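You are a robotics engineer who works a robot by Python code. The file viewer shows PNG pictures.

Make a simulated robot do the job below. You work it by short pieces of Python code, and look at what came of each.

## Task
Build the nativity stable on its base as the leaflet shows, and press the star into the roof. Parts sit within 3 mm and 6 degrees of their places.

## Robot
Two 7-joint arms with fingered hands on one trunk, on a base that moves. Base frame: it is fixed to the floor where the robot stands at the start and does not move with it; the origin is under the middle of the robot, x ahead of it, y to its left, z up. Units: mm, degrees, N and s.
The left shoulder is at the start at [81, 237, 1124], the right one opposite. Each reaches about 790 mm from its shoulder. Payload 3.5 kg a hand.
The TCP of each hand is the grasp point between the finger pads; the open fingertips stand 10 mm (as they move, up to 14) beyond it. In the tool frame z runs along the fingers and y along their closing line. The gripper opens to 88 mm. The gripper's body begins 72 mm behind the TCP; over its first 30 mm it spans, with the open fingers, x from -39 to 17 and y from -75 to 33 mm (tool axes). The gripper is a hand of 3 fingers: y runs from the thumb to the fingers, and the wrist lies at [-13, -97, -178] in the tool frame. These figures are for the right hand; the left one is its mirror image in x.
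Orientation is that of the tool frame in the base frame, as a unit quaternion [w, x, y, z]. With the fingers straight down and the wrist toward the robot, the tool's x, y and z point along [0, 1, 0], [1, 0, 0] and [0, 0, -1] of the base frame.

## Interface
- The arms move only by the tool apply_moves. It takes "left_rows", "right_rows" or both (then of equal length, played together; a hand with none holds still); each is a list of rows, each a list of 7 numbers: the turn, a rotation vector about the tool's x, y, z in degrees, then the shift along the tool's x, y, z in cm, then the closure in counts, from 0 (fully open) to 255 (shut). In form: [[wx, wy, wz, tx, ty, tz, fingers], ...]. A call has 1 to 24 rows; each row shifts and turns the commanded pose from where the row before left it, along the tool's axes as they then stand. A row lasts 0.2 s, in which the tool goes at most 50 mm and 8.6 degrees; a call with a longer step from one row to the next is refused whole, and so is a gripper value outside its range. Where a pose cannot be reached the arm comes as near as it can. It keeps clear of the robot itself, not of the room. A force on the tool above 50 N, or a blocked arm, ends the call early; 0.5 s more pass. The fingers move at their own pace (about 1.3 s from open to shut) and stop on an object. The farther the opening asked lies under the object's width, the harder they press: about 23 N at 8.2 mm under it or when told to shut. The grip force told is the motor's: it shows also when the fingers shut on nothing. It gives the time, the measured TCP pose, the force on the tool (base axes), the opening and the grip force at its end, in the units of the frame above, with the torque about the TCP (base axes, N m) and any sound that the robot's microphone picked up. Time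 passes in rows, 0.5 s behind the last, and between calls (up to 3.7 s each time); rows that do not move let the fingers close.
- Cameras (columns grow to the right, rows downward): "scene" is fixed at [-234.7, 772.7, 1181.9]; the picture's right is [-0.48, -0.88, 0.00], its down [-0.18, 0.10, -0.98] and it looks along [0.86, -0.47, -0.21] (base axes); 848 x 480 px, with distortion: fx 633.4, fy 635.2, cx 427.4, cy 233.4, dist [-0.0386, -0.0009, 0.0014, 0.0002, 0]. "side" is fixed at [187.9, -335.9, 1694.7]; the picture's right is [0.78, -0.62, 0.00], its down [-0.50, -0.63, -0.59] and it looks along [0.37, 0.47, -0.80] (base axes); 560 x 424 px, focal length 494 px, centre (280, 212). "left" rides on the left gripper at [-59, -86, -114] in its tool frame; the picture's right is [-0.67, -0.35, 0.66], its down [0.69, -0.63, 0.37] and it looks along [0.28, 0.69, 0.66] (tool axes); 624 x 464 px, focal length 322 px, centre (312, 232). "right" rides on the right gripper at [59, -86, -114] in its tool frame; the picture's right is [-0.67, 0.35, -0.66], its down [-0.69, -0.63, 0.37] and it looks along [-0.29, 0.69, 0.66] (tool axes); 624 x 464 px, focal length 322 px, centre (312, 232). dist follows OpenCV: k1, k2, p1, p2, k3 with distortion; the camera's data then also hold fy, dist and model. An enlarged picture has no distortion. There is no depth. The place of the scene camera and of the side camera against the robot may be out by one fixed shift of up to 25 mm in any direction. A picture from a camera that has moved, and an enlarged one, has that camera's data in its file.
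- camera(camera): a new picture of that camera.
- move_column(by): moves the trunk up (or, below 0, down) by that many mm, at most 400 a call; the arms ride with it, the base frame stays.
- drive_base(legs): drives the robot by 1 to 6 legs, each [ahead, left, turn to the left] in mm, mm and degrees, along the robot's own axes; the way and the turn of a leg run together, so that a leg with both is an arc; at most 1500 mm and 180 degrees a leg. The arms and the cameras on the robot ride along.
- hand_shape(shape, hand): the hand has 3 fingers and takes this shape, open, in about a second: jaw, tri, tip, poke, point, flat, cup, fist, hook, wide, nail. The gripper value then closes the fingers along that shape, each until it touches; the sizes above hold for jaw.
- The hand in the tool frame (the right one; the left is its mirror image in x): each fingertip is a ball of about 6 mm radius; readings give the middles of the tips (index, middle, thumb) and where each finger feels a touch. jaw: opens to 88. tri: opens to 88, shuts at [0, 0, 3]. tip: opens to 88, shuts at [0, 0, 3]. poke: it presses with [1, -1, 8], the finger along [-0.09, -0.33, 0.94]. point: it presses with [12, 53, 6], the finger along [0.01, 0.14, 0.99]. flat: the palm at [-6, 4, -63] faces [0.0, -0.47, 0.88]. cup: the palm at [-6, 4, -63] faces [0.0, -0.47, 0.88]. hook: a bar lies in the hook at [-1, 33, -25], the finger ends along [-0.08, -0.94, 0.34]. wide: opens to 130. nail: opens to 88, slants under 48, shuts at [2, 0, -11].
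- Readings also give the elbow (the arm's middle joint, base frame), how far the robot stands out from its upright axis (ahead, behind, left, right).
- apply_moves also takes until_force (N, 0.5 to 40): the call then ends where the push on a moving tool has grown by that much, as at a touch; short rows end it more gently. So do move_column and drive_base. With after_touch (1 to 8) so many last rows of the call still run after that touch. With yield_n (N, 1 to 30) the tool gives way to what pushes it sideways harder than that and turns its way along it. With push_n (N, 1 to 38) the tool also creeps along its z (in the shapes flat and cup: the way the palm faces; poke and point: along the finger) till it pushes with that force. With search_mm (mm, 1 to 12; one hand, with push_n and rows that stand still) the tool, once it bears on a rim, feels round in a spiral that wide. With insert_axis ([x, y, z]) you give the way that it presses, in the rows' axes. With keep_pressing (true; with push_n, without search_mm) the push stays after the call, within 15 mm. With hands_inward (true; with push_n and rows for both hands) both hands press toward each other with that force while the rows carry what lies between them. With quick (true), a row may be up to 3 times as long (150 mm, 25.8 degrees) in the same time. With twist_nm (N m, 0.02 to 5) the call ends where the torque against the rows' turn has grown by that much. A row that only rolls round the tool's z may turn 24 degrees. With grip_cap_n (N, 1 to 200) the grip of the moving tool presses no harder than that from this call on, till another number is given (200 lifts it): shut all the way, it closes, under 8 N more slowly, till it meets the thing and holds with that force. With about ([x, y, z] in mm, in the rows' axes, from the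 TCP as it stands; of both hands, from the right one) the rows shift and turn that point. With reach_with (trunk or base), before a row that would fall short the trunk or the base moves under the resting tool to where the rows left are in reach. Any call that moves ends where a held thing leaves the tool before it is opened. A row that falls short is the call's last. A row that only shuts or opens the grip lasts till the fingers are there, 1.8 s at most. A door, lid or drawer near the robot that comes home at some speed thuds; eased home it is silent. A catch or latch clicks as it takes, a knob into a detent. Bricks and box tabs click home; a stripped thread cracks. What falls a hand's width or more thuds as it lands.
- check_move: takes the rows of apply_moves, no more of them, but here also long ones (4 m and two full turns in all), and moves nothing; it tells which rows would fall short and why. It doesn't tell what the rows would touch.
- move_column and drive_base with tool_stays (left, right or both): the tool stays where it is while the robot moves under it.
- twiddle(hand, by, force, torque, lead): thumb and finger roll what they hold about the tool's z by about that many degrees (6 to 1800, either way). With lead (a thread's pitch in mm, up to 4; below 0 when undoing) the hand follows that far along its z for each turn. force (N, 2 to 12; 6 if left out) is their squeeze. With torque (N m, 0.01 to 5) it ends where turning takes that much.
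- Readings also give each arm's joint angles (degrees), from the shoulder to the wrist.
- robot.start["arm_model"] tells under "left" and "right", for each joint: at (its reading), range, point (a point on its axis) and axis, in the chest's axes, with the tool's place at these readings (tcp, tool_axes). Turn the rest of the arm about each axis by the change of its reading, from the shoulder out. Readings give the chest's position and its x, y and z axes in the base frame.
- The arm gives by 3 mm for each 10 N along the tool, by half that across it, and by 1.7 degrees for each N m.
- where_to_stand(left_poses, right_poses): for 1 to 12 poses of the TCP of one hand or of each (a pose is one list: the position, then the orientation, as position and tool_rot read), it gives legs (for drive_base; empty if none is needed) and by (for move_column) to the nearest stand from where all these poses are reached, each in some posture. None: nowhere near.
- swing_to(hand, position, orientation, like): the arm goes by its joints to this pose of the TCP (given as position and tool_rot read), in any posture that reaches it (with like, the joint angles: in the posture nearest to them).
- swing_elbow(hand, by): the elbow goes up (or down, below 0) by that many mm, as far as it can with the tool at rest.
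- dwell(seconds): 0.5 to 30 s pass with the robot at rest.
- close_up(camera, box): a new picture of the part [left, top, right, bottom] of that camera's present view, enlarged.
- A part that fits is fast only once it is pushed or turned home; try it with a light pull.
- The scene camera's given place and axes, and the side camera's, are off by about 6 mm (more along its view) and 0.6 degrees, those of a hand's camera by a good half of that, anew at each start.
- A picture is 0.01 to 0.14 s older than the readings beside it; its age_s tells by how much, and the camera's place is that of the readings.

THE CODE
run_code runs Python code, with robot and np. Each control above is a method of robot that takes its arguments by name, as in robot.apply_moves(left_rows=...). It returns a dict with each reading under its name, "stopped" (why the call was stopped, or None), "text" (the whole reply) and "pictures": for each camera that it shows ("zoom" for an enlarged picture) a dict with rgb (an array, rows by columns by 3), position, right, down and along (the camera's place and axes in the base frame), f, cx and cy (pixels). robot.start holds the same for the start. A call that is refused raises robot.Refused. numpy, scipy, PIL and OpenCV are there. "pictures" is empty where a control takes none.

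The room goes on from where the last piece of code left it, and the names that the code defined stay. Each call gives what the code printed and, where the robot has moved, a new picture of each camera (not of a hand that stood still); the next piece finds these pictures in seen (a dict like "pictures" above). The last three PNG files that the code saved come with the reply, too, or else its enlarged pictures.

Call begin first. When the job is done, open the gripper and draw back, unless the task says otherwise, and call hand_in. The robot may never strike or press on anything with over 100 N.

Request:
begin()

```text
The code runs in /workdir/runs/start0.
clock: 0.0
left_position: [487.4, 269.0, 1046.9]
left_tool_rot: [0.0, 0.707, 0.708, -0.001]
left_ft_force: [0.6, 0.4, -0.7]
left_ft_torque: [-0.02, 0.02, 0.02]
left_opening: 87.7
left_grip_force: 0.2
left_shape: jaw
left_fingertips: [[-4.9, 49.3, 2.4], [9.1, 49.8, 2.2], [-0.6, -49.5, 1.5]]
left_joint angles: [65.5, 82.5, -31.6, 124.1, 104.1, -102.9, 88.6]
left_elbow: [224.1, 502.8, 1146.3]
right_position: [468.6, -229.8, 1068.5]
right_tool_rot: [0.0, 0.707, 0.707, -0.001]
right_ft_force: [-0.2, -0.2, -0.2]
right_ft_torque: [-0.01, 0.01, 0.01]
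right_opening: 87.5
right_grip_force: 0.0
right_shape: jaw
right_fingertips: [[4.2, 49.5, 2.1], [-9.1, 50.0, 3.1], [-0.3, -50.1, 0.8]]
right_joint angles: [86.5, 85.2, -51.1, 128.3, -133.8, 100.0, -144.8]
right_elbow: [231.6, -494.2, 1198.2]
trunk travel left (down, up): [-200.0, 255.0]
robot x, y, heading: [2.1, 0.9, -0.0]
stands out: [551.0, 230.0, 571.0, 553.0]
chest position: [25.0, -0.3, 1121.8]
chest axes: [[0.9848, 0.0, -0.1739], [0.0, 1.0, -0.0001], [0.1739, 0.0001, 0.9848]]
at 0 s; pictures: scene, right, left, side
```

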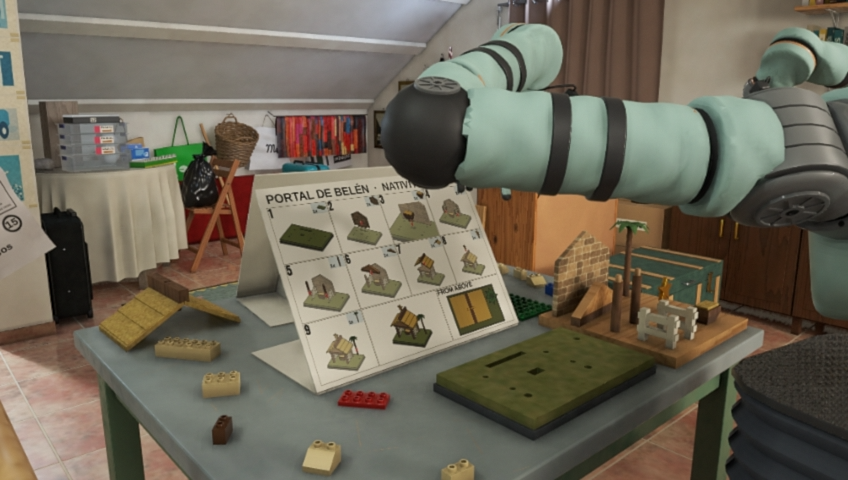

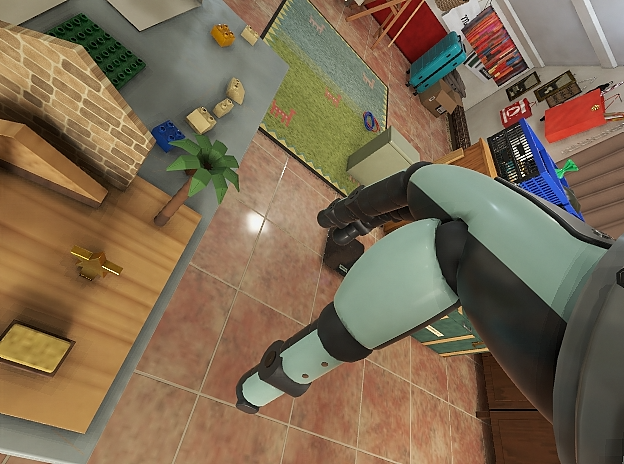

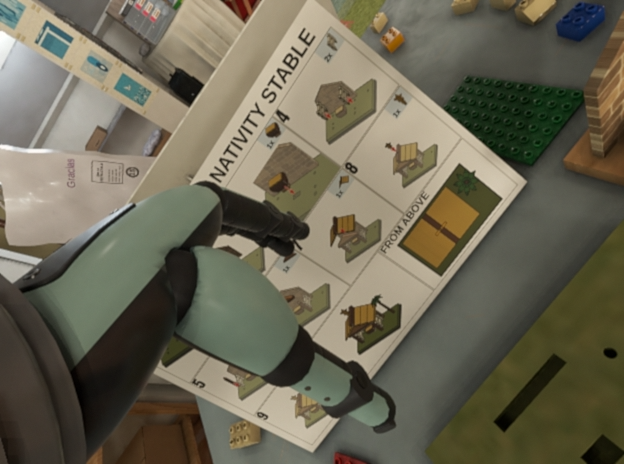

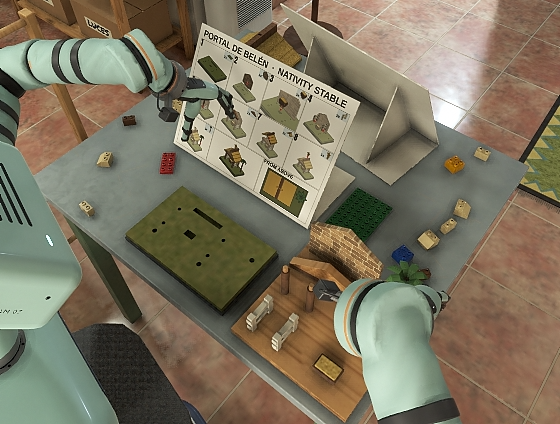

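```python
from PIL import Image
import json
print(robot.start.keys())
print(robot.start['arm_model'])
def save(p,name,scale=1):
    im=Image.fromarray(p['rgb'])
    if scale!=1: im=im.resize((int(im.width*scale),int(im.height*scale)),Image.LANCZOS)
    im.save(name)
r=robot.close_up(camera='scene',box=[250,170,530,400]); save(r['pictures']['zoom'],'a.png'); print(r['text']); print({k:v for k,v in r['pictures']['zoom'].items() if k!='rgb'}, r['pictures']['zoom']['rgb'].shape)
r=robot.close_up(camera='scene',box=[520,200,760,380]); save(r['pictures']['zoom'],'b.png')
r=robot.close_up(camera='side',box=[170,20,370,230]); save(r['pictures']['zoom'],'c.png')
```

```text
dict_keys(['stopped', 'text', 'clock', 'left_position', 'left_tool_rot', 'left_ft_force', 'left_ft_torque', 'left_opening', 'left_grip_force', 'left_shape', 'left_fingertips', 'left_joint angles', 'left_elbow', 'right_position', 'right_tool_rot', 'right_ft_force', 'right_ft_torque', 'right_opening', 'right_grip_force', 'right_shape', 'right_fingertips', 'right_joint angles', 'right_elbow', 'trunk travel left (down, up)', 'robot x, y, heading', 'stands out', 'chest position', 'chest axes', 'pictures', 'arm_model'])
{'left': {'at': [65.47, 82.45, -31.59, 124.15, 104.07, -102.86, 88.59], 'range': [[-66.0, 170.0], [-23.0, 147.0], [-147.0, 147.0], [2.0, 144.0], [-164.0, 164.0], [-164.0, 164.0], [-172.0, 172.0]], 'point': [[36.4, 172.9, 0.8], [54.5, 236.8, 12.0], [88.8, 319.9, 21.3], [191.7, 502.6, 57.3], [253.4, 442.4, 99.5], [338.2, 281.0, 166.9], [378.5, 281.0, 129.4]], 'axis': [[0.0009, -0.9553, -0.2956], [0.4125, -0.2689, 0.8704], [-0.3803, -0.919, -0.1037], [0.4891, -0.1046, -0.8659], [-0.4362, 0.8304, -0.3467], [-0.9556, -0.0223, -0.2939], [-0.7327, -0.0004, 0.6806]], 'slides': [False, False, False, False, False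, False, False], 'tcp': [464.8, 268.4, 8.8], 'tool_axes': [[-0.0009, 1.0, -0.0004], [0.9845, 0.0009, 0.1756], [0.1756, -0.0002, -0.9845]]}, 'right': {'at': [86.48, 85.19, -51.07, 128.29, -133.82, 99.99, -144.82], 'range': [[-66.0, 170.0], [-23.0, 147.0], [-147.0, 147.0], [2.0, 144.0], [-164.0, 164.0], [-164.0, 164.0], [-172.0, 172.0]], 'point': [[36.4, -173.1, 0.7], [56.2, -235.0, 18.7], [89.9, -315.6, 41.5], [190.4, -490.8, 108.5], [245.6, -420.0, 142.4], [316.2, -243.8, 184.1], [356.5, -243.8, 146.7]], 'axis': [[-0.0009, -0.9554, 0.2954], [-0.0585, -0.2949, -0.9537], [0.3731, -0.8926, 0.2531], [-0.5364, 0.0151, 0.8438], [0.3631, 0.9067, 0.2146], [0.0271, 0.7078, -0.7059], [0.7329, 0.0001, -0.6804]], 'slides': [False, False, False, False, False, False, False], 'tcp': [442.9, -231.1, 26.1], 'tool_axes': [[0.0, 1.0, 0.0001], [0.9844, 0.0, 0.1759], [0.1759, 0.0001, -0.9844]]}}
2.09 times; it has an f, cx and cy of its own
{'position': array([-234.7,  772.7, 1181.9]), 'right': array([-0.4801, -0.8772,  0.    ]), 'down': array([-0.1812,  0.0992, -0.9784]), 'along': array([ 0.8583, -0.4697, -0.2066]), 'f': 1324.4, 'cx': 502.8, 'cy': 132.8, 'age_s': 0.044} (482, 848, 3)
at 0 s; pictures: a.png, b.png, c.png
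```

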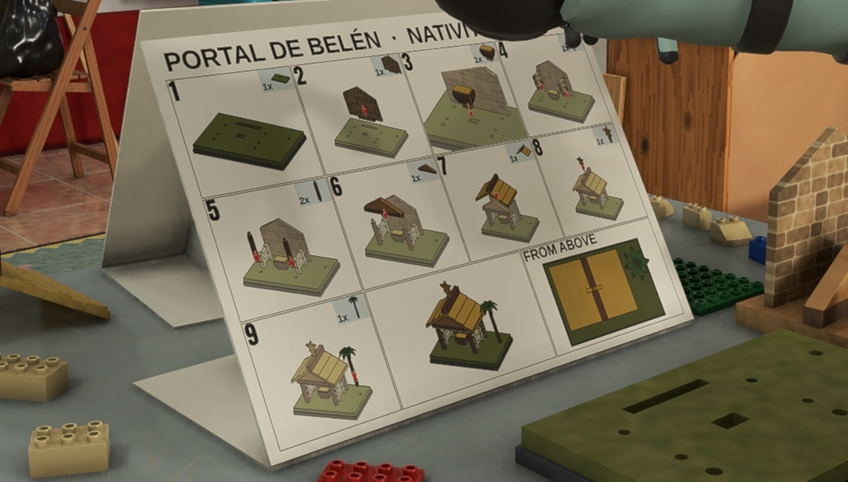

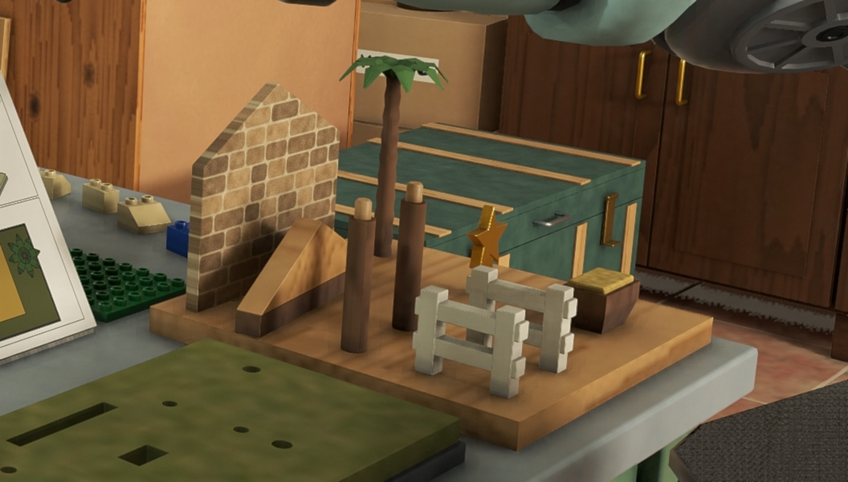

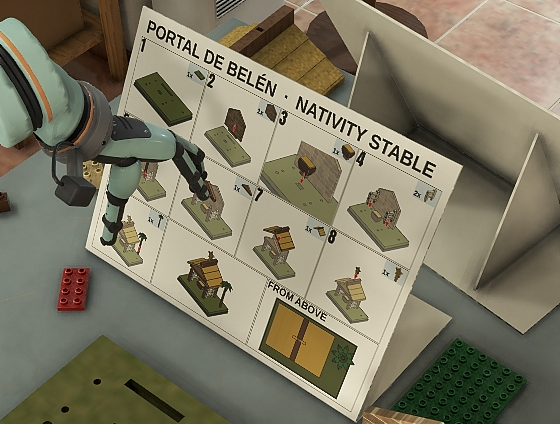

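```python
def zoom(cam,box,name=None):
    r=robot.close_up(camera=cam,box=box); p=r['pictures']['zoom']
    if name: save(p,name)
    return p
zoom('scene',[265,195,405,275],'a.png')
zoom('scene',[365,185,505,265],'b.png')
zoom('scene',[275,245,415,325],'c.png')
```

```text
at 0 s; pictures: a.png, b.png, c.png
```

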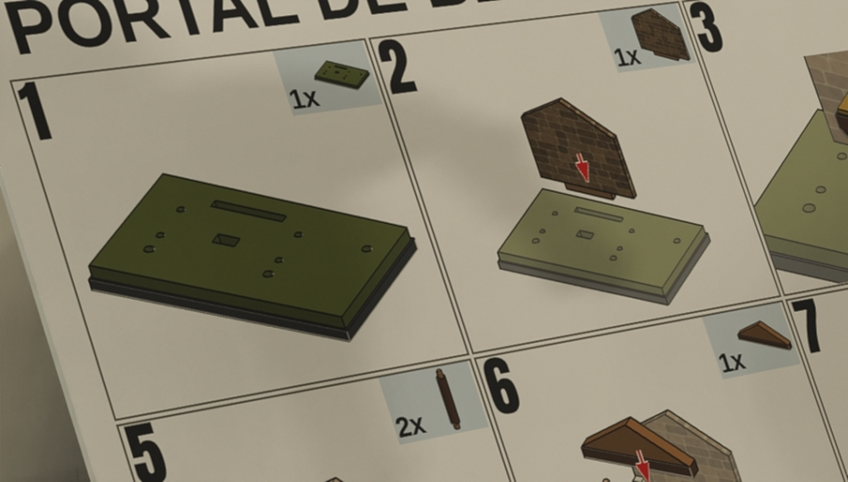

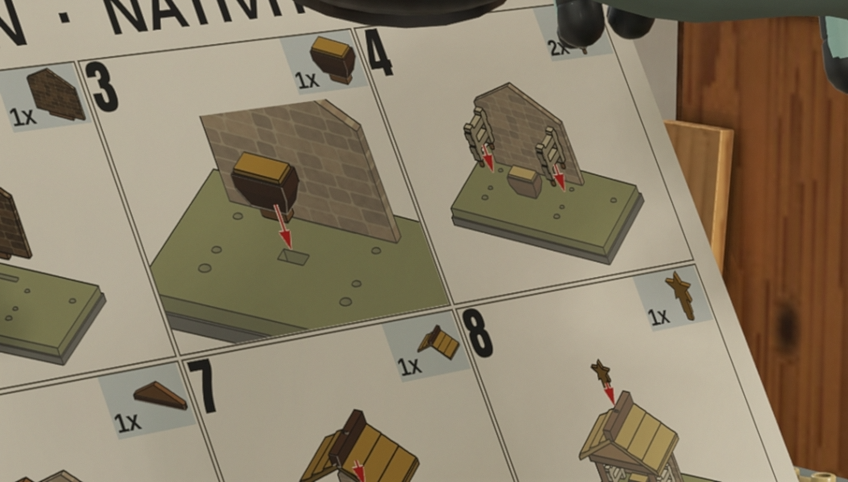

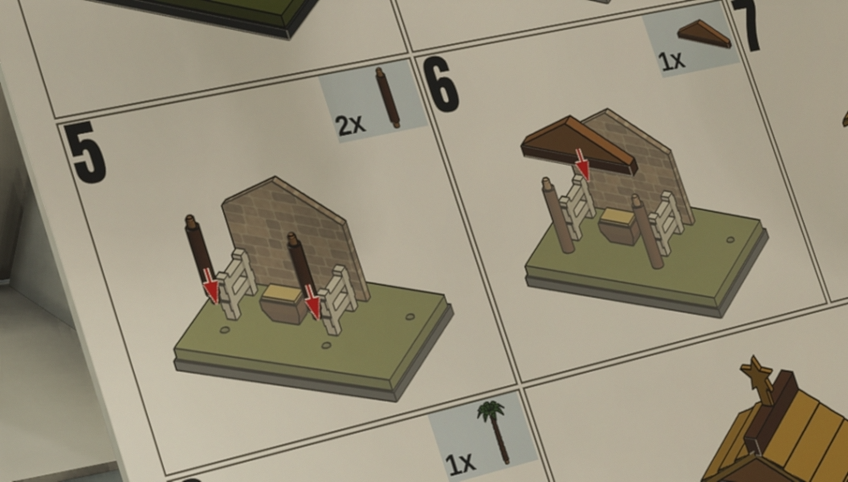

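```python
zoom('scene',[375,235,515,315],'a.png')
zoom('scene',[300,295,460,385],'b.png')
zoom('scene',[90,265,250,365],'c.png')
```

```text
at 0 s; pictures: a.png, b.png, c.png
```

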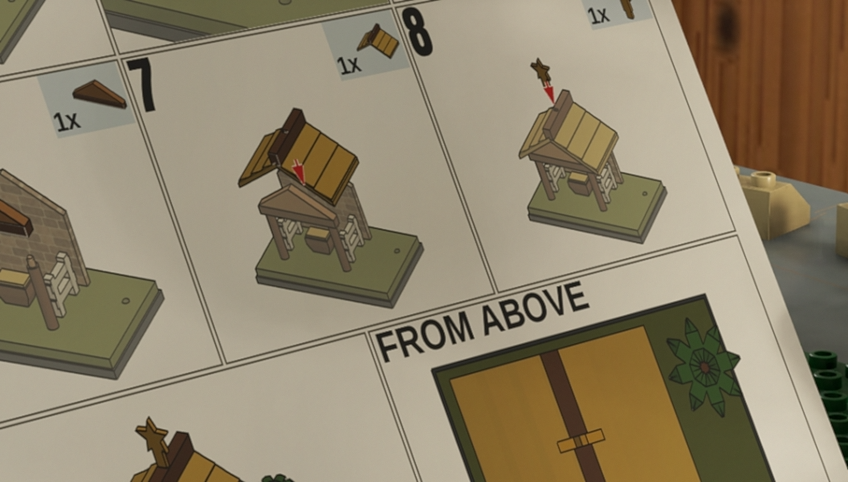

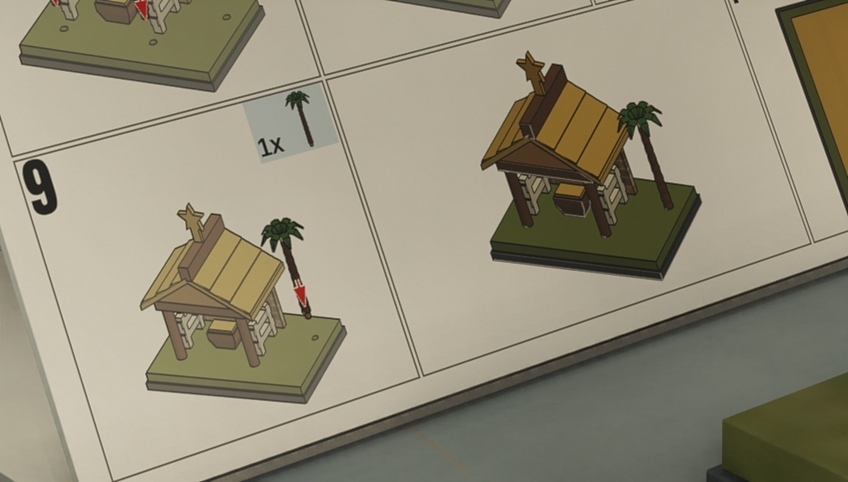

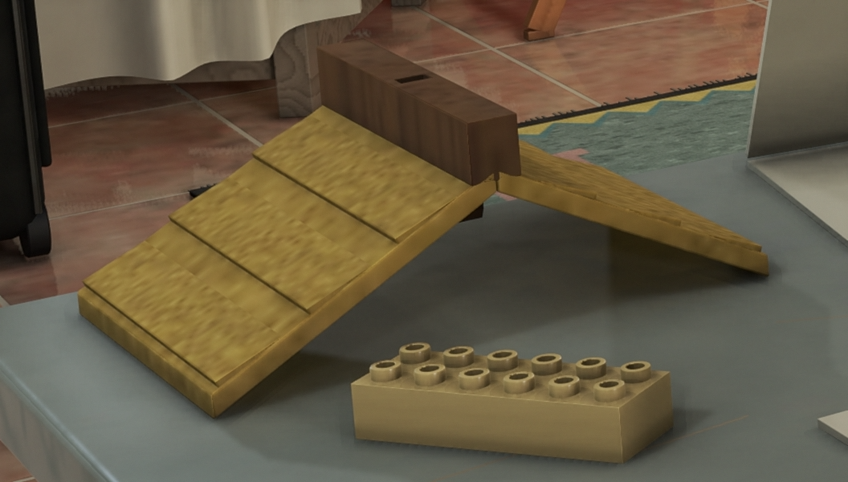

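```python
import cv2, pickle
from scipy.spatial.transform import Rotation as Rot
from scipy.optimize import least_squares
np.set_printoptions(precision=2,suppress=True,linewidth=160)
def ray(p,u,v):
    f=p['f']; fy=p.get('fy',f)
    x=(u-p['cx'])/f; y=(v-p['cy'])/fy
    if p.get('dist') is not None:
        K=np.array([[f,0,p['cx']],[0,fy,p['cy']],[0,0,1]],float)
        x,y=cv2.undistortPoints(np.array([[[u,v]]],float),K,np.array(p['dist'],float))[0,0]
    d=np.array(p['right'])*x+np.array(p['down'])*y+np.array(p['along'])
    return np.array(p['position'],float), d/np.linalg.norm(d)
def onz(p,u,v,z):
    o,d=ray(p,u,v); return o+d*(z-o[2])/d[2]
def proj(p,X):
    X=np.array(X,float)-np.array(p['position']); z=X@np.array(p['along'])
    return np.stack([p['cx']+p['f']*(X@np.array(p['right']))/z, p['cy']+p.get('fy',p['f'])*(X@np.array(p['down']))/z],-1)
def tri(*obs):
    A=np.zeros((3,3));b=np.zeros(3);rs=[]
    for p,u,v in obs:
        o,d=ray(p,u,v);M=np.eye(3)-np.outer(d,d);A+=M;b+=M@o;rs.append((o,M))
    X=np.linalg.solve(A,b)
    return X,[round(float(np.linalg.norm(M@(X-o))),1) for o,M in rs]
S0=robot.start['pictures']
for k in S0: print(k,{a:b for a,b in S0[k].items() if a!='rgb'})
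sb=zoom('side',[115,180,285,320],'a.png')
st=zoom('side',[220,215,420,424],'b.png')
cb=zoom('scene',[420,315,670,450],'c.png')
```

```text
scene {'position': array([-234.7,  772.7, 1181.9]), 'right': array([-0.48, -0.88,  0.  ]), 'down': array([-0.18,  0.1 , -0.98]), 'along': array([ 0.86, -0.47, -0.21]), 'f': 633.4, 'cx': 427.4, 'cy': 233.4, 'fy': 635.2, 'dist': array([-0.04, -0.  ,  0.  ,  0.  ,  0.  ]), 'model': 'radial', 'age_s': 0.044}
right {'position': array([ 384.7, -171.3, 1181.4]), 'right': array([ 0.35, -0.67,  0.66]), 'down': array([-0.63, -0.69, -0.36]), 'along': array([ 0.69, -0.29, -0.66]), 'f': 322.4, 'cx': 312.0, 'cy': 232.0, 'age_s': 0.034}
left {'position': array([ 401.2,  209.2, 1161.1]), 'right': array([-0.35, -0.67, -0.65]), 'down': array([-0.63,  0.68, -0.37]), 'along': array([ 0.69,  0.29, -0.66]), 'f': 322.4, 'cx': 312.0, 'cy': 232.0, 'age_s': 0.052}
side {'position': array([ 187.9, -335.9, 1694.7]), 'right': array([ 0.78, -0.62,  0.  ]), 'down': array([-0.5 , -0.63, -0.59]), 'along': array([ 0.37,  0.47, -0.8 ]), 'f': 494.5, 'cx': 280.0, 'cy': 212.0, 'age_s': 0.023}
at 0 s; pictures: a.png, b.png, c.png
```

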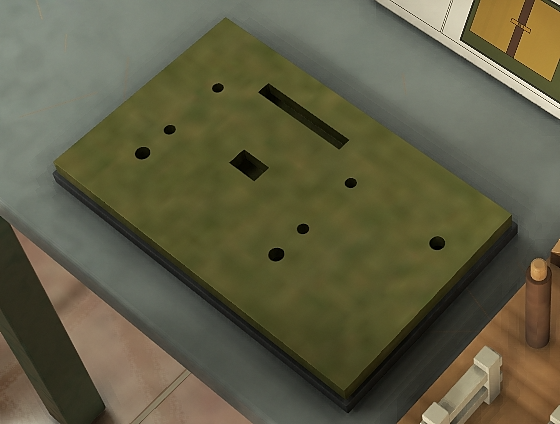

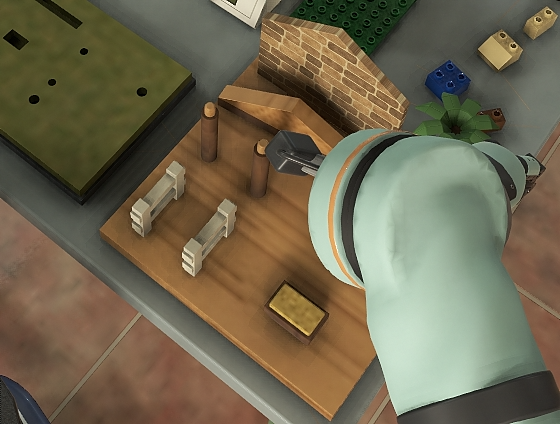

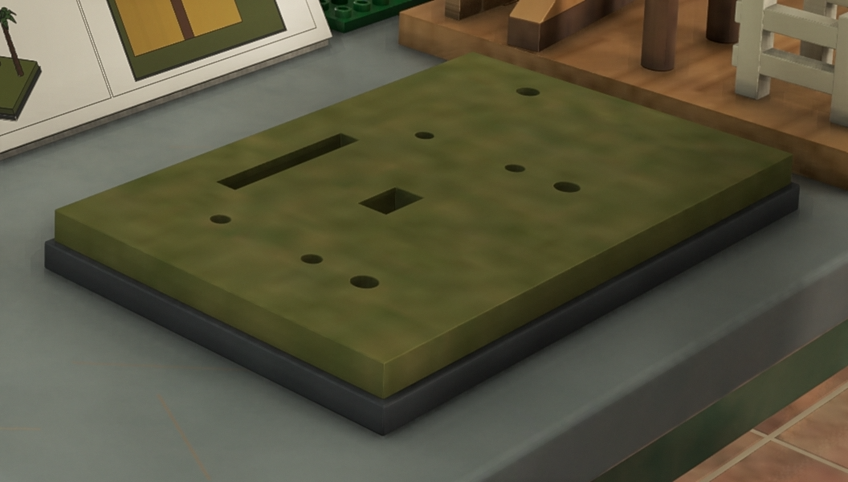

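```python
pts={'cFL':((226,17),(55,210)),'cNL':((54,164),(385,363)),'cNR':((346,391),(793,155)),'cFR':((512,215),(477,53)),
'fLb':((218,88),(220.5,219)),'fLf':((169.5,129.5),(311.5,259)),'pL':((142.5,153),(364.5,282)),
'fRb':((351,183),(424.5,135)),'fRf':((303,229),(514.5,168)),'pR':((276.5,255),(567,187)),'palm':((437,243),(528,92)),
's1':((267,84),(218,182)),'s2':((259,92),(234,190)),'s3':((341,150),(358,140)),'s4':((350,142),(342,133)),
'm1':((244,149),(360,203)),'m2':((229,162),(386,214)),'m3':((254,181),(423,198)),'m4':((269,168),(396,187))}
for k,(a,b) in pts.items():
    print(k,tri((sb,*a),(cb,*b)))
```

```text
cFL (array([462.41, 375.05, 815.57]), [2.7, 2.7])
cNL (array([297.09, 335.83, 815.42]), [3.9, 3.9])
cNR (array([361.34,  63.86, 813.28]), [3.8, 3.8])
cFR (array([525.14, 101.67, 813.59]), [2.8, 2.8])
fLb (array([422.61, 321.04, 815.6 ]), [3.1, 3.1])
fLf (array([375.73, 310.47, 815.7 ]), [3.1, 3.1])
pL (array([350.32, 304.53, 815.74]), [3.2, 3.2])
fRb (array([452.82, 192.44, 814.7 ]), [3.5, 3.5])
fRf (array([405.87, 181.82, 814.66]), [3.7, 3.7])
pR (array([380.48, 175.7 , 814.6 ]), [3.7, 3.7])
palm (array([471.56, 115.99, 814.03]), [3.5, 3.5])
s1 (array([452.88, 301.92, 815.66]), [3.2, 3.2])
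s2 (array([444.44, 299.7 , 814.99]), [3.1, 3.1])
s3 (array([463.42, 220.7 , 813.98]), [3.6, 3.6])
s4 (array([472.45, 222.48, 814.21]), [3.8, 3.8])
m1 (array([408.5 , 262.51, 815.64]), [2.8, 2.8])
m2 (array([394.5 , 259.83, 815.64]), [3.1, 3.1])
m3 (array([400.25, 235.9 , 814.94]), [3.5, 3.5])
m4 (array([414.4 , 238.69, 814.88]), [3.4, 3.4])
at 0 s; pictures: none, as the robot has not moved
```

```python
last=dict(robot.start)
GR={'left':0,'right':0}
def q2R(q): return Rot.from_quat([q[1],q[2],q[3],q[0]]).as_matrix()
def R2q(R):
    q=Rot.from_matrix(R).as_quat(); return [float(q[3]),float(q[0]),float(q[1]),float(q[2])]
def upd(r):
    for k,v in r.items():
        if k!='pictures': last[k]=v
    return r
def pose(h,r=None):
    r=r or last
    return np.array(r[h+'_position'],float),q2R(r[h+'_tool_rot'])
R0=np.array([[0,1,0],[1,0,0],[0,0,-1]],float)
def Rz(a): return Rot.from_euler('z',a,degrees=True).as_matrix()
def Rx(a): return Rot.from_euler('x',a,degrees=True).as_matrix()
def Ry(a): return Rot.from_euler('y',a,degrees=True).as_matrix()
def mkrows(p0,Ra,p1,Rb,g,step=40,rstep=8,n=None):
    p0=np.array(p0,float);p1=np.array(p1,float)
    rv=Rot.from_matrix(Ra.T@Rb).as_rotvec()
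    if n is None: n=int(max(1,np.ceil(np.linalg.norm(p1-p0)/step),np.ceil(np.degrees(np.linalg.norm(rv))/rstep)))
    rows=[];R=Ra.copy();dR=Rot.from_rotvec(rv/n).as_matrix()
    for i in range(n):
        t=R.T@((p1-p0)/n)/10
        rows.append([float(x) for x in np.degrees(rv/n)]+[float(x) for x in t]+[float(g)])
        R=R@dR
    return rows
def brief(h,r=None):
    r=r or last
    p,R=pose(h,r)
    print(h,'t',r.get('clock'),'p',p,'z',R[:,2].round(3),'yaw_y %.1f'%np.degrees(np.arctan2(R[1,1],R[0,1])),'F',np.array(r[h+'_ft_force']),'T',np.array(r[h+'_ft_torque']),'open',r[h+'_opening'],'gf',r[h+'_grip_force'],'stop',r.get('stopped'))
def go(h,p=None,R=None,g=None,step=40,rstep=8,quiet=False,**kw):
    p0,Ra=pose(h)
    if p is None:p=p0
    if R is None:R=Ra
    if g is not None: GR[h]=g
    rows=mkrows(p0,Ra,p,R,GR[h],step,rstep)
    for i in range(0,len(rows),24):
        r=upd(robot.apply_moves(**{h+'_rows':rows[i:i+24]},**kw))
        if r['stopped']: break
    if not quiet:
        brief(h)
        p1,R1=pose(h); print('   err',p1-np.array(p),np.degrees(Rot.from_matrix(R1@R.T).as_rotvec()))
    return r
def chk(h,p,R):
    p0,Ra=pose(h)
    rows=mkrows(p0,Ra,p,R,GR[h],n=12)
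    r=robot.check_move(**{h+'_rows':rows}); print(r['text'])
ct=zoom('scene',[520,200,760,380])
cr=zoom('scene',[90,265,250,365])
sr=zoom('side',[230,10,330,85],'a.png')
for k,(a,b) in {'trayNL':((100,231),(518,424)),'trayNR':((332,418),(713,318)),'post1':((210,106),(363,200)),'post2':((262,143),(415,184)),'wallL':((264,17),(196,166)),'wallApex':((343,31),(272,85)),'palm':((452,118),(392,64)),'manger':((297,308),(602,278)),'f1a':((176,166),(431,289)),'f1b':((141,205),(509,310)),'f2a':((228,205),(483,270)),'f2b':((192,245),(560,288))}.items():
    print(k,tri((st,*a),(ct,*b)))
for uv in [(215,417),(80,315),(768,275)]: print(onz(cr,*uv,790))
```

```text
trayNL (array([354.99,  23.37, 804.01]), [4.7, 4.7])
trayNR (array([ 413.9 , -234.33,  803.44]), [5.7, 5.7])
post1 (array([483.82,  21.04, 901.48]), [3.9, 3.9])
post2 (array([496.68, -36.92, 901.09]), [3.9, 3.9])
wallL (array([586.12,  65.51, 904.33]), [4.8, 4.8])
wallApex (array([608.2 , -14.24, 947.77]), [2.4, 2.4])
palm (array([ 618.83, -137.48,  949.01]), [2.5, 2.5])
manger (array([ 441.89, -153.51,  836.29]), [4.1, 4.1])
f1a (array([435.81,  10.41, 857.13]), [3.8, 3.8])
f1b (array([387.8 ,  -0.68, 856.93]), [4.0, 4.0])
f2a (array([449.21, -49.06, 855.98]), [3.6, 3.6])
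f2b (array([400.36, -59.1 , 857.15]), [3.8, 3.8])
[823.59 742.1  790.  ]
[951.74 778.61 790.  ]
[874.63 549.87 790.  ]
at 0 s; pictures: a.png
```

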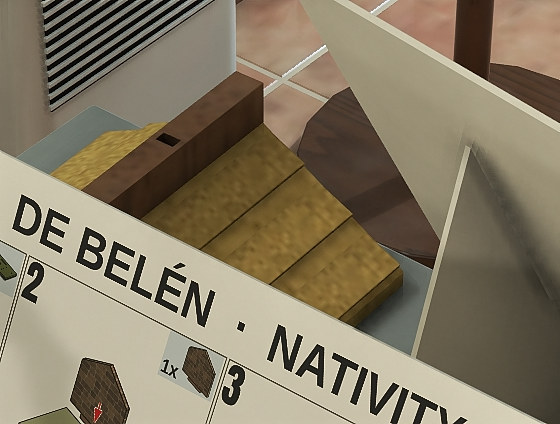

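```python
print('roofslot',tri((sr,168,139),(cr,412,79)))
sc,sd=S0['scene'],S0['side']
print('leaf BL',tri((sc,317,393),(sd,174,142)))
print('leaf BR',tri((sc,518,323),(sd,309,228)))
print('leaf TL',tri((sc,255,189),(sd,203,23)))
for uv in [(526,163),(34,176),(357,424)]: print('side',onz(sd,*uv,787))
for uv in [(74,332),(764,331),(215,478),(535,478)]: print('scene',onz(sc,*uv,787))
print('card2',tri((sc,255,174),(sd,283,6)))
zoom('side',[0,0,280,212],'a.png')
zoom('side',[0,212,280,424],'b.png')
```

```text
roofslot (array([905.39, 663.88, 873.52]), [1.6, 1.6])
leaf BL (array([526.29, 524.5 , 796.1 ]), [1.4, 1.4])
leaf BR (array([626.59, 115.03, 791.3 ]), [2.3, 2.3])
leaf TL (array([ 672.56,  557.11, 1055.53]), [1.8, 1.8])
side [1171.6   -67.46  787.  ]
side [204.51 642.51 787.  ]
side [ 424.97 -251.04  787.  ]
scene [973.35 818.64 787.  ]
scene [ 395.97 -247.87  787.  ]
scene [405.21 682.35 787.  ]
scene [241.73 380.6  787.  ]
card2 (array([ 863.02,  508.89, 1052.38]), [5.1, 5.1])
at 0 s; pictures: a.png, b.png
```

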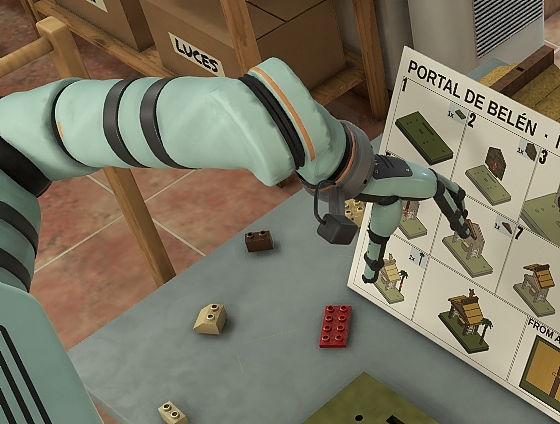

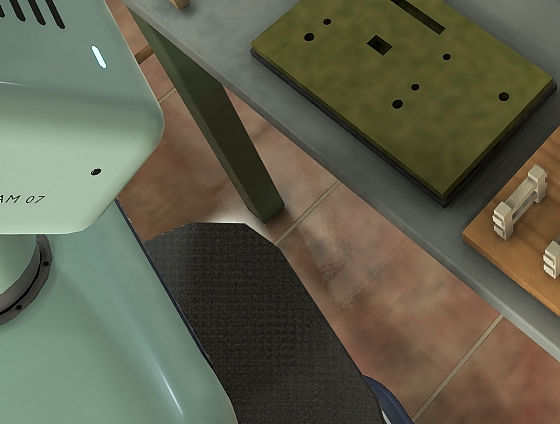

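```python
def RT(yaw=0,pitch=0,roll=0):
    # yaw about base z; pitch>0: fingers point forward (away from the wrist); roll about forward axis
    return Rz(yaw)@Ry(-pitch)@Rx(roll)@R0
print(RT(0,20)[:,2])
chk('left',[380,320,970],RT(0))
r=go('left',[380,320,970],RT(0))
print(r['text'])
```

```text
[ 0.34  0.   -0.94]
every row is in reach
left fingertips at the last pose, as now bent (base frame): [[429.0, 315.0, 970.0], [430.0, 329.0, 969.0], [330.0, 320.0, 970.0]]
left t 1.6 p [381.9 320.  969.4] z [-0.  0. -1.] yaw_y -0.2 F [ 0.9 -0.1 -1.2] T [ 0.01 -0.02  0.  ] open 87.9 gf 0.0 stop None
   err [ 1.9  0.  -0.6] [ 0.    0.16 -0.16]
clock: 1.6
left_position: [381.9, 320.0, 969.4]
left_tool_rot: [-0.001, 0.708, 0.706, -0.001]
left_ft_force: [0.9, -0.1, -1.2]
left_ft_torque: [0.01, -0.02, 0.0]
left_opening: 87.9
left_grip_force: 0.0
left_shape: jaw
left_fingertips: [[-4.9, 49.3, 2.4], [9.1, 49.8, 2.2], [-0.6, -49.5, 1.5]]
left_joint angles: [15.5, 137.0, -18.1, 144.1, 71.0, -32.7, 90.3]
left_elbow: [89.6, 450.3, 1327.6]
right_position: [470.3, -231.6, 1067.4]
right_tool_rot: [0.0, 0.707, 0.707, -0.001]
right_ft_force: [-0.2, -0.1, -0.5]
right_ft_torque: [-0.01, 0.0, -0.05]
right_opening: 87.6
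right_grip_force: 0.0
right_shape: jaw
right_fingertips: [[4.2, 49.5, 2.1], [-9.1, 50.0, 3.1], [-0.3, -50.1, 0.8]]
right_joint angles: [86.5, 85.2, -51.1, 128.1, -133.8, 100.0, -144.9]
right_elbow: [229.8, -492.2, 1196.3]
left joints allow a turn about the tool's z of: [10.0, 0.0]
trunk travel left (down, up): [-200.0, 255.0]
robot x, y, heading: [2.1, 0.8, -0.0]
stands out: [533.0, 230.0, 528.0, 553.0]
chest position: [25.0, -0.6, 1121.4]
chest axes: [[0.9847, -0.0001, -0.1742], [0.0001, 1.0, 0.0001], [0.1742, -0.0001, 0.9847]]
at 2 s; pictures: scene, left, side
```

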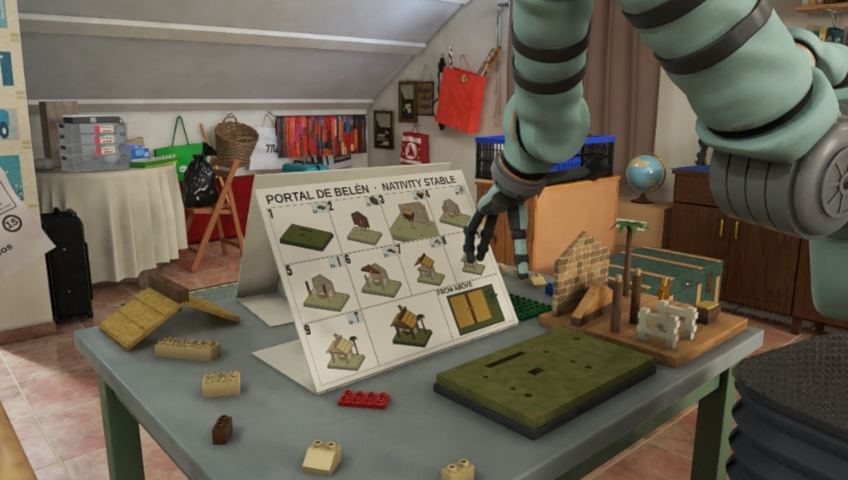

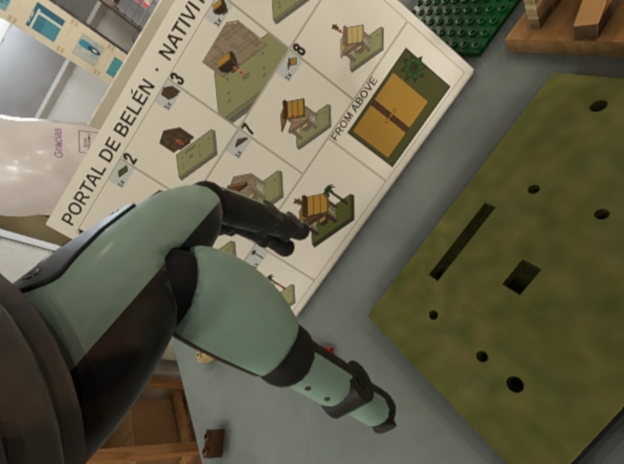

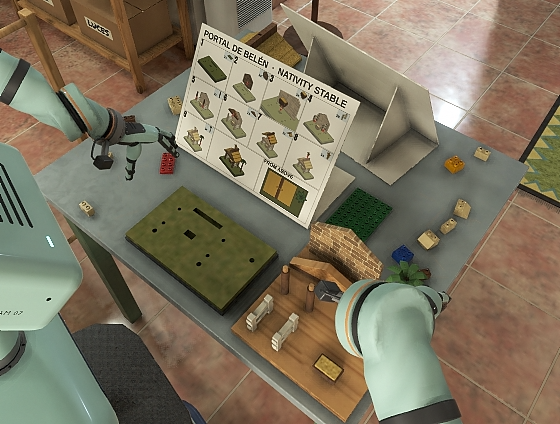

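```python
r=upd(robot.move_column(by=180)); print(r['text'])
```

```text
clock: 4.4
left_position: [381.0, 320.6, 1148.2]
left_tool_rot: [0.002, 0.708, 0.706, -0.002]
left_ft_force: [-0.1, -0.1, 0.7]
left_ft_torque: [0.01, 0.02, 0.01]
left_opening: 87.9
left_grip_force: 0.1
left_shape: jaw
left_fingertips: [[-4.9, 49.3, 2.4], [9.1, 49.8, 2.2], [-0.6, -49.5, 1.5]]
left_joint angles: [-20.6, 135.9, 7.8, 132.3, 72.3, -32.6, 89.0]
left_elbow: [86.6, 452.6, 1505.1]
right_position: [469.1, -231.1, 1245.3]
right_tool_rot: [0.0, 0.707, 0.707, 0.0]
right_ft_force: [-0.5, -0.5, 0.2]
right_ft_torque: [0.04, -0.01, 0.0]
right_opening: 87.6
right_grip_force: 0.0
right_shape: jaw
right_fingertips: [[4.2, 49.5, 2.1], [-9.1, 50.0, 3.1], [-0.3, -50.1, 0.8]]
right_joint angles: [86.0, 78.6, -65.0, 118.3, -132.4, 90.8, -144.2]
right_elbow: [202.7, -473.8, 1396.2]
trunk travel left (down, up): [-380.0, 75.0]
robot x, y, heading: [2.1, 0.9, -0.0]
stands out: [534.0, 230.0, 529.0, 542.0]
chest position: [-23.0, 0.2, 1305.1]
chest axes: [[0.9998, 0.0, -0.0183], [0.0, 1.0, -0.0002], [0.0183, 0.0002, 0.9998]]
at 4 s; pictures: scene, right, left, side
```

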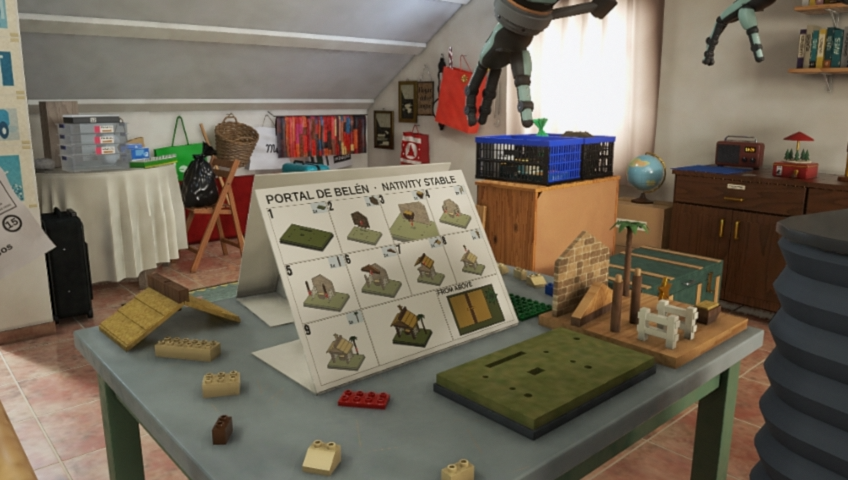

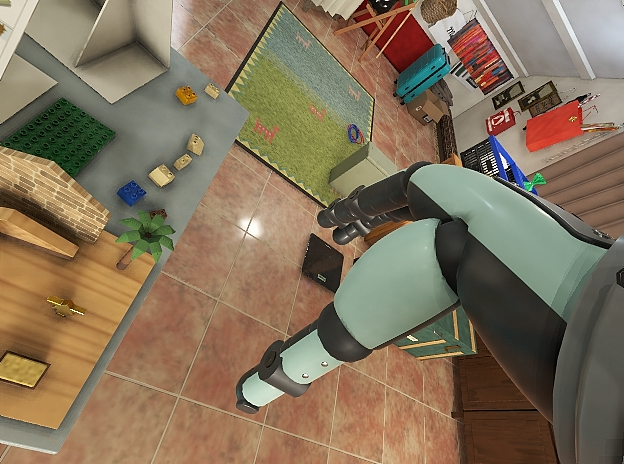

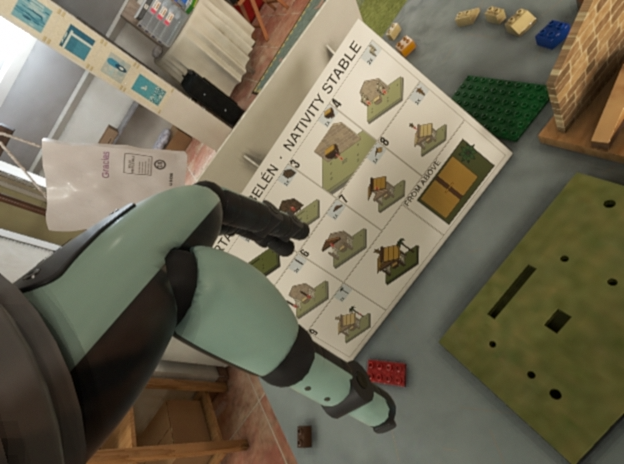

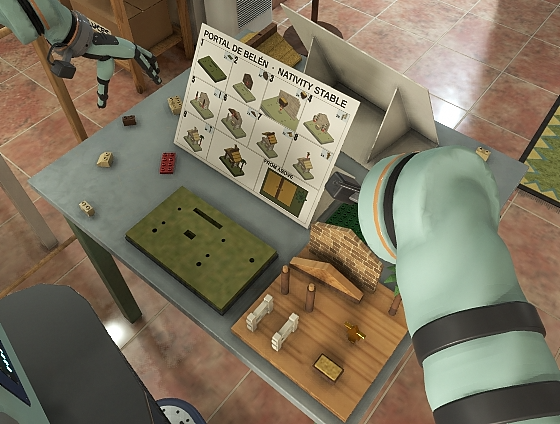

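```python
H={k:tri((sb,*pts[k][0]),(cb,*pts[k][1]))[0] for k in ['fLb','fLf','pL','fRb','fRf','pR','palm']}
SZ={'scene':(848,480),'side':(560,424),'left':(624,464),'right':(624,464)}
def cam(c): return robot.camera(camera=c)['pictures'][c]
def zoomat(c,X,mag=6,name=None,p=None):
    p=p or cam(c)
    u,v=proj(p,X); W,Hh=SZ[c]; w,h=W/mag/2,Hh/mag/2
    u=min(max(u,w),W-w); v=min(max(v,h),Hh-h)
    return zoom(c,[float(u-w),float(v-h),float(u+w),float(v+h)],name)
def blob(z,X,rad=5,tol=14):
    uv=proj(z,X); d=np.linalg.norm(X-z['position']); s=z['f']/d
    g=cv2.GaussianBlur(z['rgb'][:,:,1].astype(np.float32),(0,0),1.0)
    Hh,W=g.shape
    if not(0<uv[0]<W and 0<uv[1]<Hh): return None
    x0,x1,y0,y1=[int(t) for t in (max(0,uv[0]-s*(tol+rad)),min(W,uv[0]+s*(tol+rad)),max(0,uv[1]-s*(tol+rad)),min(Hh,uv[1]+s*(tol+rad)))]
    sub=g[y0:y1,x0:x1]; bg=np.median(sub); dk=np.percentile(sub,0.7)
    if bg-dk<12: return None
    m=(sub<dk+0.6*(bg-dk)).astype(np.uint8)
    cs,_=cv2.findContours(m,cv2.RETR_EXTERNAL,cv2.CHAIN_APPROX_NONE)
    best=None
    for c in cs:
        if len(c)<25: continue
        x,y,w,h=cv2.boundingRect(c)
        if x==0 or y==0 or x+w==m.shape[1] or y+h==m.shape[0]: continue
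        e=cv2.fitEllipse(c); a=cv2.contourArea(c); fill=a/(np.pi*e[1][0]*e[1][1]/4+1e-9)
        dia=max(e[1])/s
        if not(6<dia<20 and 0.95<fill<1.05): continue
        cc=np.array(e[0])+[x0,y0]; dd=np.linalg.norm(cc-uv)/s
        if best is None or dd<best[1]: best=(cc,dd,dia,e)
    return best
OBS=[]
def collect(c,tol=14):
    p=cam(c); out=[]
    for k,X in H.items():
        u,v=proj(p,X); W,Hh=SZ[c]
        if not(8<u<W-8 and 8<v<Hh-8): continue
        z=zoomat(c,X,p=p); b=blob(z,X,tol=tol)
        if b is None: continue
        zz={a:z[a] for a in z if a!='rgb'}
        OBS.append(dict(cam=c,key=k,p=zz,uv=b[0],tool=pose(c) if c in('left','right') else None,view=last['clock']))
        out.append('%s d%.1f dia%.1f'%(k,b[1],b[2]))
    print(c,out)
collect('scene');collect('side')
go('left',[400,300,980],RT(0)); upd(robot.dwell(seconds=0.5)); brief('left'); print(last['left_joint angles'],last['left_elbow'])
collect('left')
z=zoomat('left',H['fLf'],name='a.png'); print({a:z[a] for a in z if a!='rgb'})
```

```text
scene ['fLb d3.3 dia8.5', 'fLf d3.5 dia8.7', 'pL d3.7 dia11.4', 'fRb d3.7 dia8.5', 'fRf d3.8 dia8.7', 'pR d4.3 dia11.5', 'palm d4.0 dia11.3']
side ['fLb d3.0 dia8.4', 'fLf d3.3 dia8.7', 'pL d3.3 dia11.2', 'fRb d3.6 dia8.4', 'fRf d3.7 dia8.6', 'pR d3.5 dia11.0', 'palm d3.7 dia10.6']
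left t 6.5 p [ 395.2  304.5 1015.7] z [ 0.    0.01 -1.  ] yaw_y -0.0 F [-0.6 -0.3 -0.6] T [ 0.   -0.03  0.  ] open 87.9 gf 0.1 stop None
   err [-4.8  4.5 35.7] [ 0.41 -0.08  0.  ]
left t 7.0 p [ 394.9  304.5 1015.8] z [ 0.    0.01 -1.  ] yaw_y -0.0 F [-0.6  0.4 -0.1] T [0.03 0.01 0.04] open 87.9 gf 0.0 stop None
[-66.4, 146.4, 30.6, 122.6, 28.8, -38.8, 132.2] [193.1, 434.2, 1438.2]
left ['pL d10.8 dia12.0']
{'position': array([ 308.1,  244.7, 1129.9]), 'right': array([-0.35, -0.67, -0.66]), 'down': array([-0.63,  0.69, -0.36]), 'along': array([ 0.7 ,  0.29, -0.66]), 'f': 1932.8, 'cx': -678.9, 'cy': -595.3, 'age_s': 0.029}
at 7 s; pictures: scene, left, side, a.png
```

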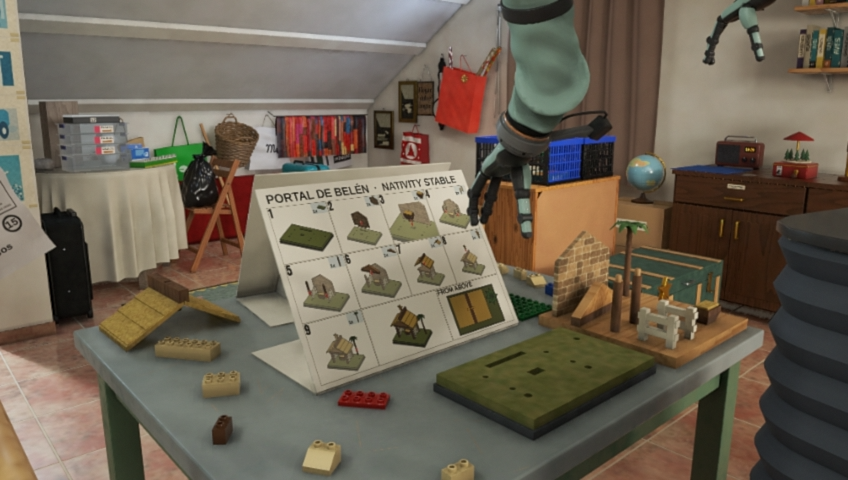

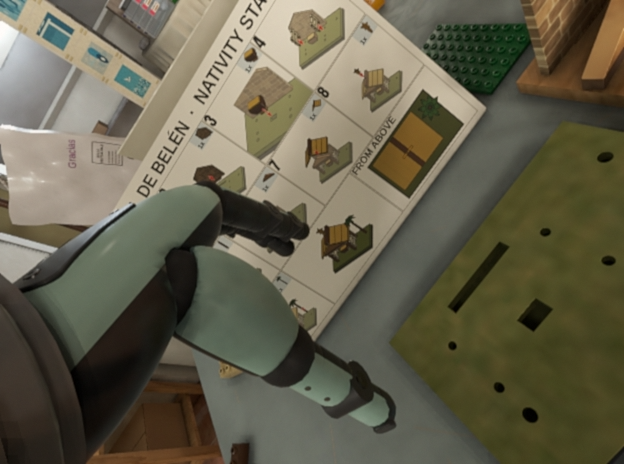

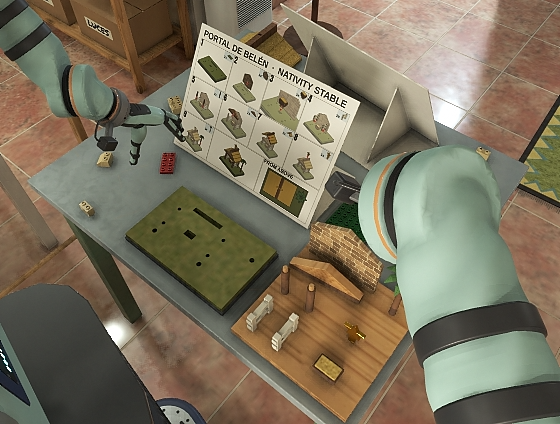

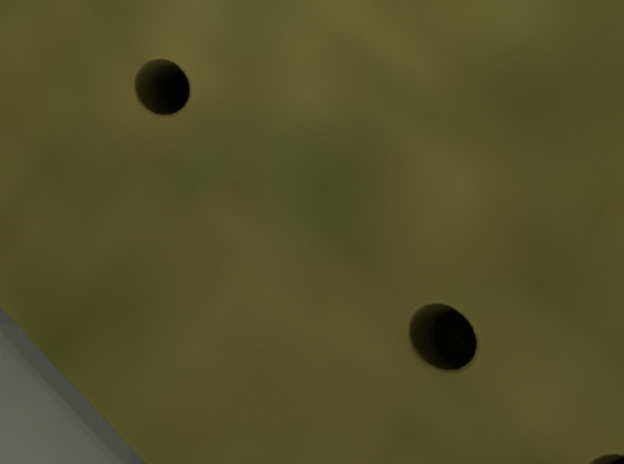

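```python
OBS=[o for o in OBS if o['cam']!='left']
AM=robot.start['arm_model']
def chest(r=None):
    r=r or last
    return np.array(r['chest position']),np.array(r['chest axes']).T
def fk(h,q,ch=None,allp=False):
    m=AM[h]; cp,cR=ch or chest()
    R=np.eye(3);t=np.zeros(3);P=[]
    for i in range(7):
        a=np.array(m['axis'][i]);a=a/np.linalg.norm(a);p=np.array(m['point'][i])
        P.append(cp+cR@(R@p+t))
        Ri=Rot.from_rotvec(a*np.radians(q[i]-m['at'][i])).as_matrix()
        t=t+R@(p-Ri@p);R=R@Ri
    pos=cp+cR@(R@np.array(m['tcp'])+t); RR=cR@R@np.array(m['tool_axes']).T
    return (pos,RR,np.array(P)) if allp else (pos,RR)
for h in('left','right'):
    p,R,P=fk(h,last[h+'_joint angles'],allp=True); print(p,pose(h)[0],np.degrees(Rot.from_matrix(R@pose(h)[1].T).as_rotvec())); print(P)
def ik(h,p,R,q0,ch=None,w=0.02,qref=None):
    rg=np.array(AM[h]['range']); q0=np.clip(q0,rg[:,0]+2,rg[:,1]-2)
    def f(q):
        pp,RR=fk(h,q,ch)
        mid=rg.mean(1);hw=(rg[:,1]-rg[:,0])/2
        reg=3*((q-mid)/hw)**3 if qref is None else w*(q-qref)
        return np.r_[pp-p,300*Rot.from_matrix(RR@R.T).as_rotvec(),reg]
    s=least_squares(f,q0,bounds=(rg[:,0],rg[:,1]),max_nfev=60)
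    e=np.linalg.norm(s.fun[:6]); mg=np.min(np.minimum(s.x-rg[:,0],rg[:,1]-s.x))
    return s.x,e,mg
def iks(h,p,R,n=16,ch=None,show=True):
    rg=np.array(AM[h]['range']); rs=np.random.RandomState(0); out=[]
    for i in range(n):
        q,e,mg=ik(h,np.array(p,float),R,rs.uniform(rg[:,0],rg[:,1])*0.8,ch)
        if e<2 and not any(np.abs(q-o[0]).max()<10 for o in out): out.append((q,e,mg))
    out.sort(key=lambda o:-o[2])
    if show:
        for q,e,mg in out: print('  ',q.round(0),'mg %.0f'%mg,'elbow',fk(h,q,ch,True)[2][3].round(0))
    return out
for p,y in [([450,250,930],13),([400,240,850],13),([600,-20,930],13),([440,-160,850],13),([400,300,860],-77),([425,-60,860],-77)]:
    print(p,y); iks('left',p,RT(y))
```

```text
[ 392.57  303.51 1017.06] [ 394.9  304.5 1015.8] [ 0.01 -0.13 -0.08]
[[  14.11  171.7  1305.73]
 [  -3.96  235.53 1317.37]
 [  49.01  295.61 1359.24]
 [ 192.69  432.36 1436.14]
 [ 242.54  404.47 1359.01]
 [ 295.08  314.97 1194.66]
 [ 328.32  315.26 1150.79]]
[ 466.35 -232.03 1249.48] [ 470.8 -230.1 1248. ] [ 0.16 -0.12 -0.01]
[[  14.11 -174.3  1305.67]
 [  34.21 -236.25 1323.16]
 [  77.48 -312.95 1343.05]
 [ 202.35 -477.03 1395.67]
 [ 271.62 -412.53 1411.5 ]
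 [ 368.8  -244.94 1426.94]
 [ 402.05 -244.89 1383.15]]
[450, 250, 930] 13
   [ 11.  26. -18. 109.  35. -96.  68.] mg 35 elbow [ 100.  360. 1041.]
   [ 16.  37. -28. 109.  39. -93.  80.] mg 35 elbow [ 119.  403. 1073.]
   [ 25.  49. -43. 110.  44. -88.  93.] mg 34 elbow [ 151.  444. 1126.]
   [  9.  -8.   9. 109. 140.  93. 155.] mg 15 elbow [  84.  200. 1014.]
[400, 240, 850] 13
   [ -1.  19. -18. 106.  18. -80.  60.] mg 38 elbow [  32.  327. 1017.]
   [  4.  31. -29. 106.  23. -80.  75.] mg 38 elbow [  57.  379. 1041.]
   [ 12.  42. -43. 106.  26. -80.  91.] mg 38 elbow [  95.  423. 1078.]
   [ -4. -10.   6. 105. 147.  74. 163.] mg 9 elbow [  19.  188. 1008.]
   [  13.   43.  -44.  106.  161.   80. -133.] mg 3 elbow [  98.  425. 1082.]
[600, -20, 930] 13
   [ 70.  -0. -72.  34.  52. -69.  95.] mg 23 elbow [ 297.  150. 1198.]
   [  82.   -0. -111.   34. -126.   57. -109.] mg 23 elbow [ 308.  137. 1239.]
   [ 64.  -4. -49.  33.  33. -73.  88.] mg 19 elbow [ 284.  144. 1176.]
   [  58.  -13.  -15.   33.  143.   72. -145.] mg 10 elbow [ 263.  120. 1158.]
[440, -160, 850] 13
   [ 64. -23. -88.  27.  50. -76. 120.] mg 0 elbow [ 220.   57. 1160.]
[400, 300, 860] -77
   [ 37.  64. -69.  82. -73.  47.  87.] mg 62 elbow [ 169.  481. 1201.]
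   [ 13.  40. -15.  81. 103. -87. -50.] mg 61 elbow [ 108.  422. 1082.]
   [ 30.  -8.  56.  82. 132. 144.  10.] mg 15 elbow [ 175.  208. 1047.]
   [ 69.  -9. 121.  82.  93. 120. -13.] mg 14 elbow [ 288.  165. 1172.]
   [  65.  -11.  115.   82.    2. -125. -105.] mg 12 elbow [ 278.  161. 1156.]
   [  77.   57. -136.   81. -147.  -33. -130.] mg 11 elbow [ 267.  426. 1296.]
[425, -60, 860] -77
   [ 47.  16. -65.  70.  78. -52. -12.] mg 39 elbow [ 254.  263. 1112.]
   [ 38.   9. -49.  70.  71. -64. -17.] mg 32 elbow [ 220.  244. 1077.]
   [  48.   17.  -67.   70. -127.   50.  142.] mg 30 elbow [ 259.  265. 1117.]
   [  84.   12. -126.   70.   -2.    5.   98.] mg 21 elbow [ 328.  198. 1259.]
   [  88.    9. -132.   70. -127.   -7. -125.] mg 15 elbow [ 328.  182. 1270.]
at 7 s; pictures: none, as the robot has not moved
```

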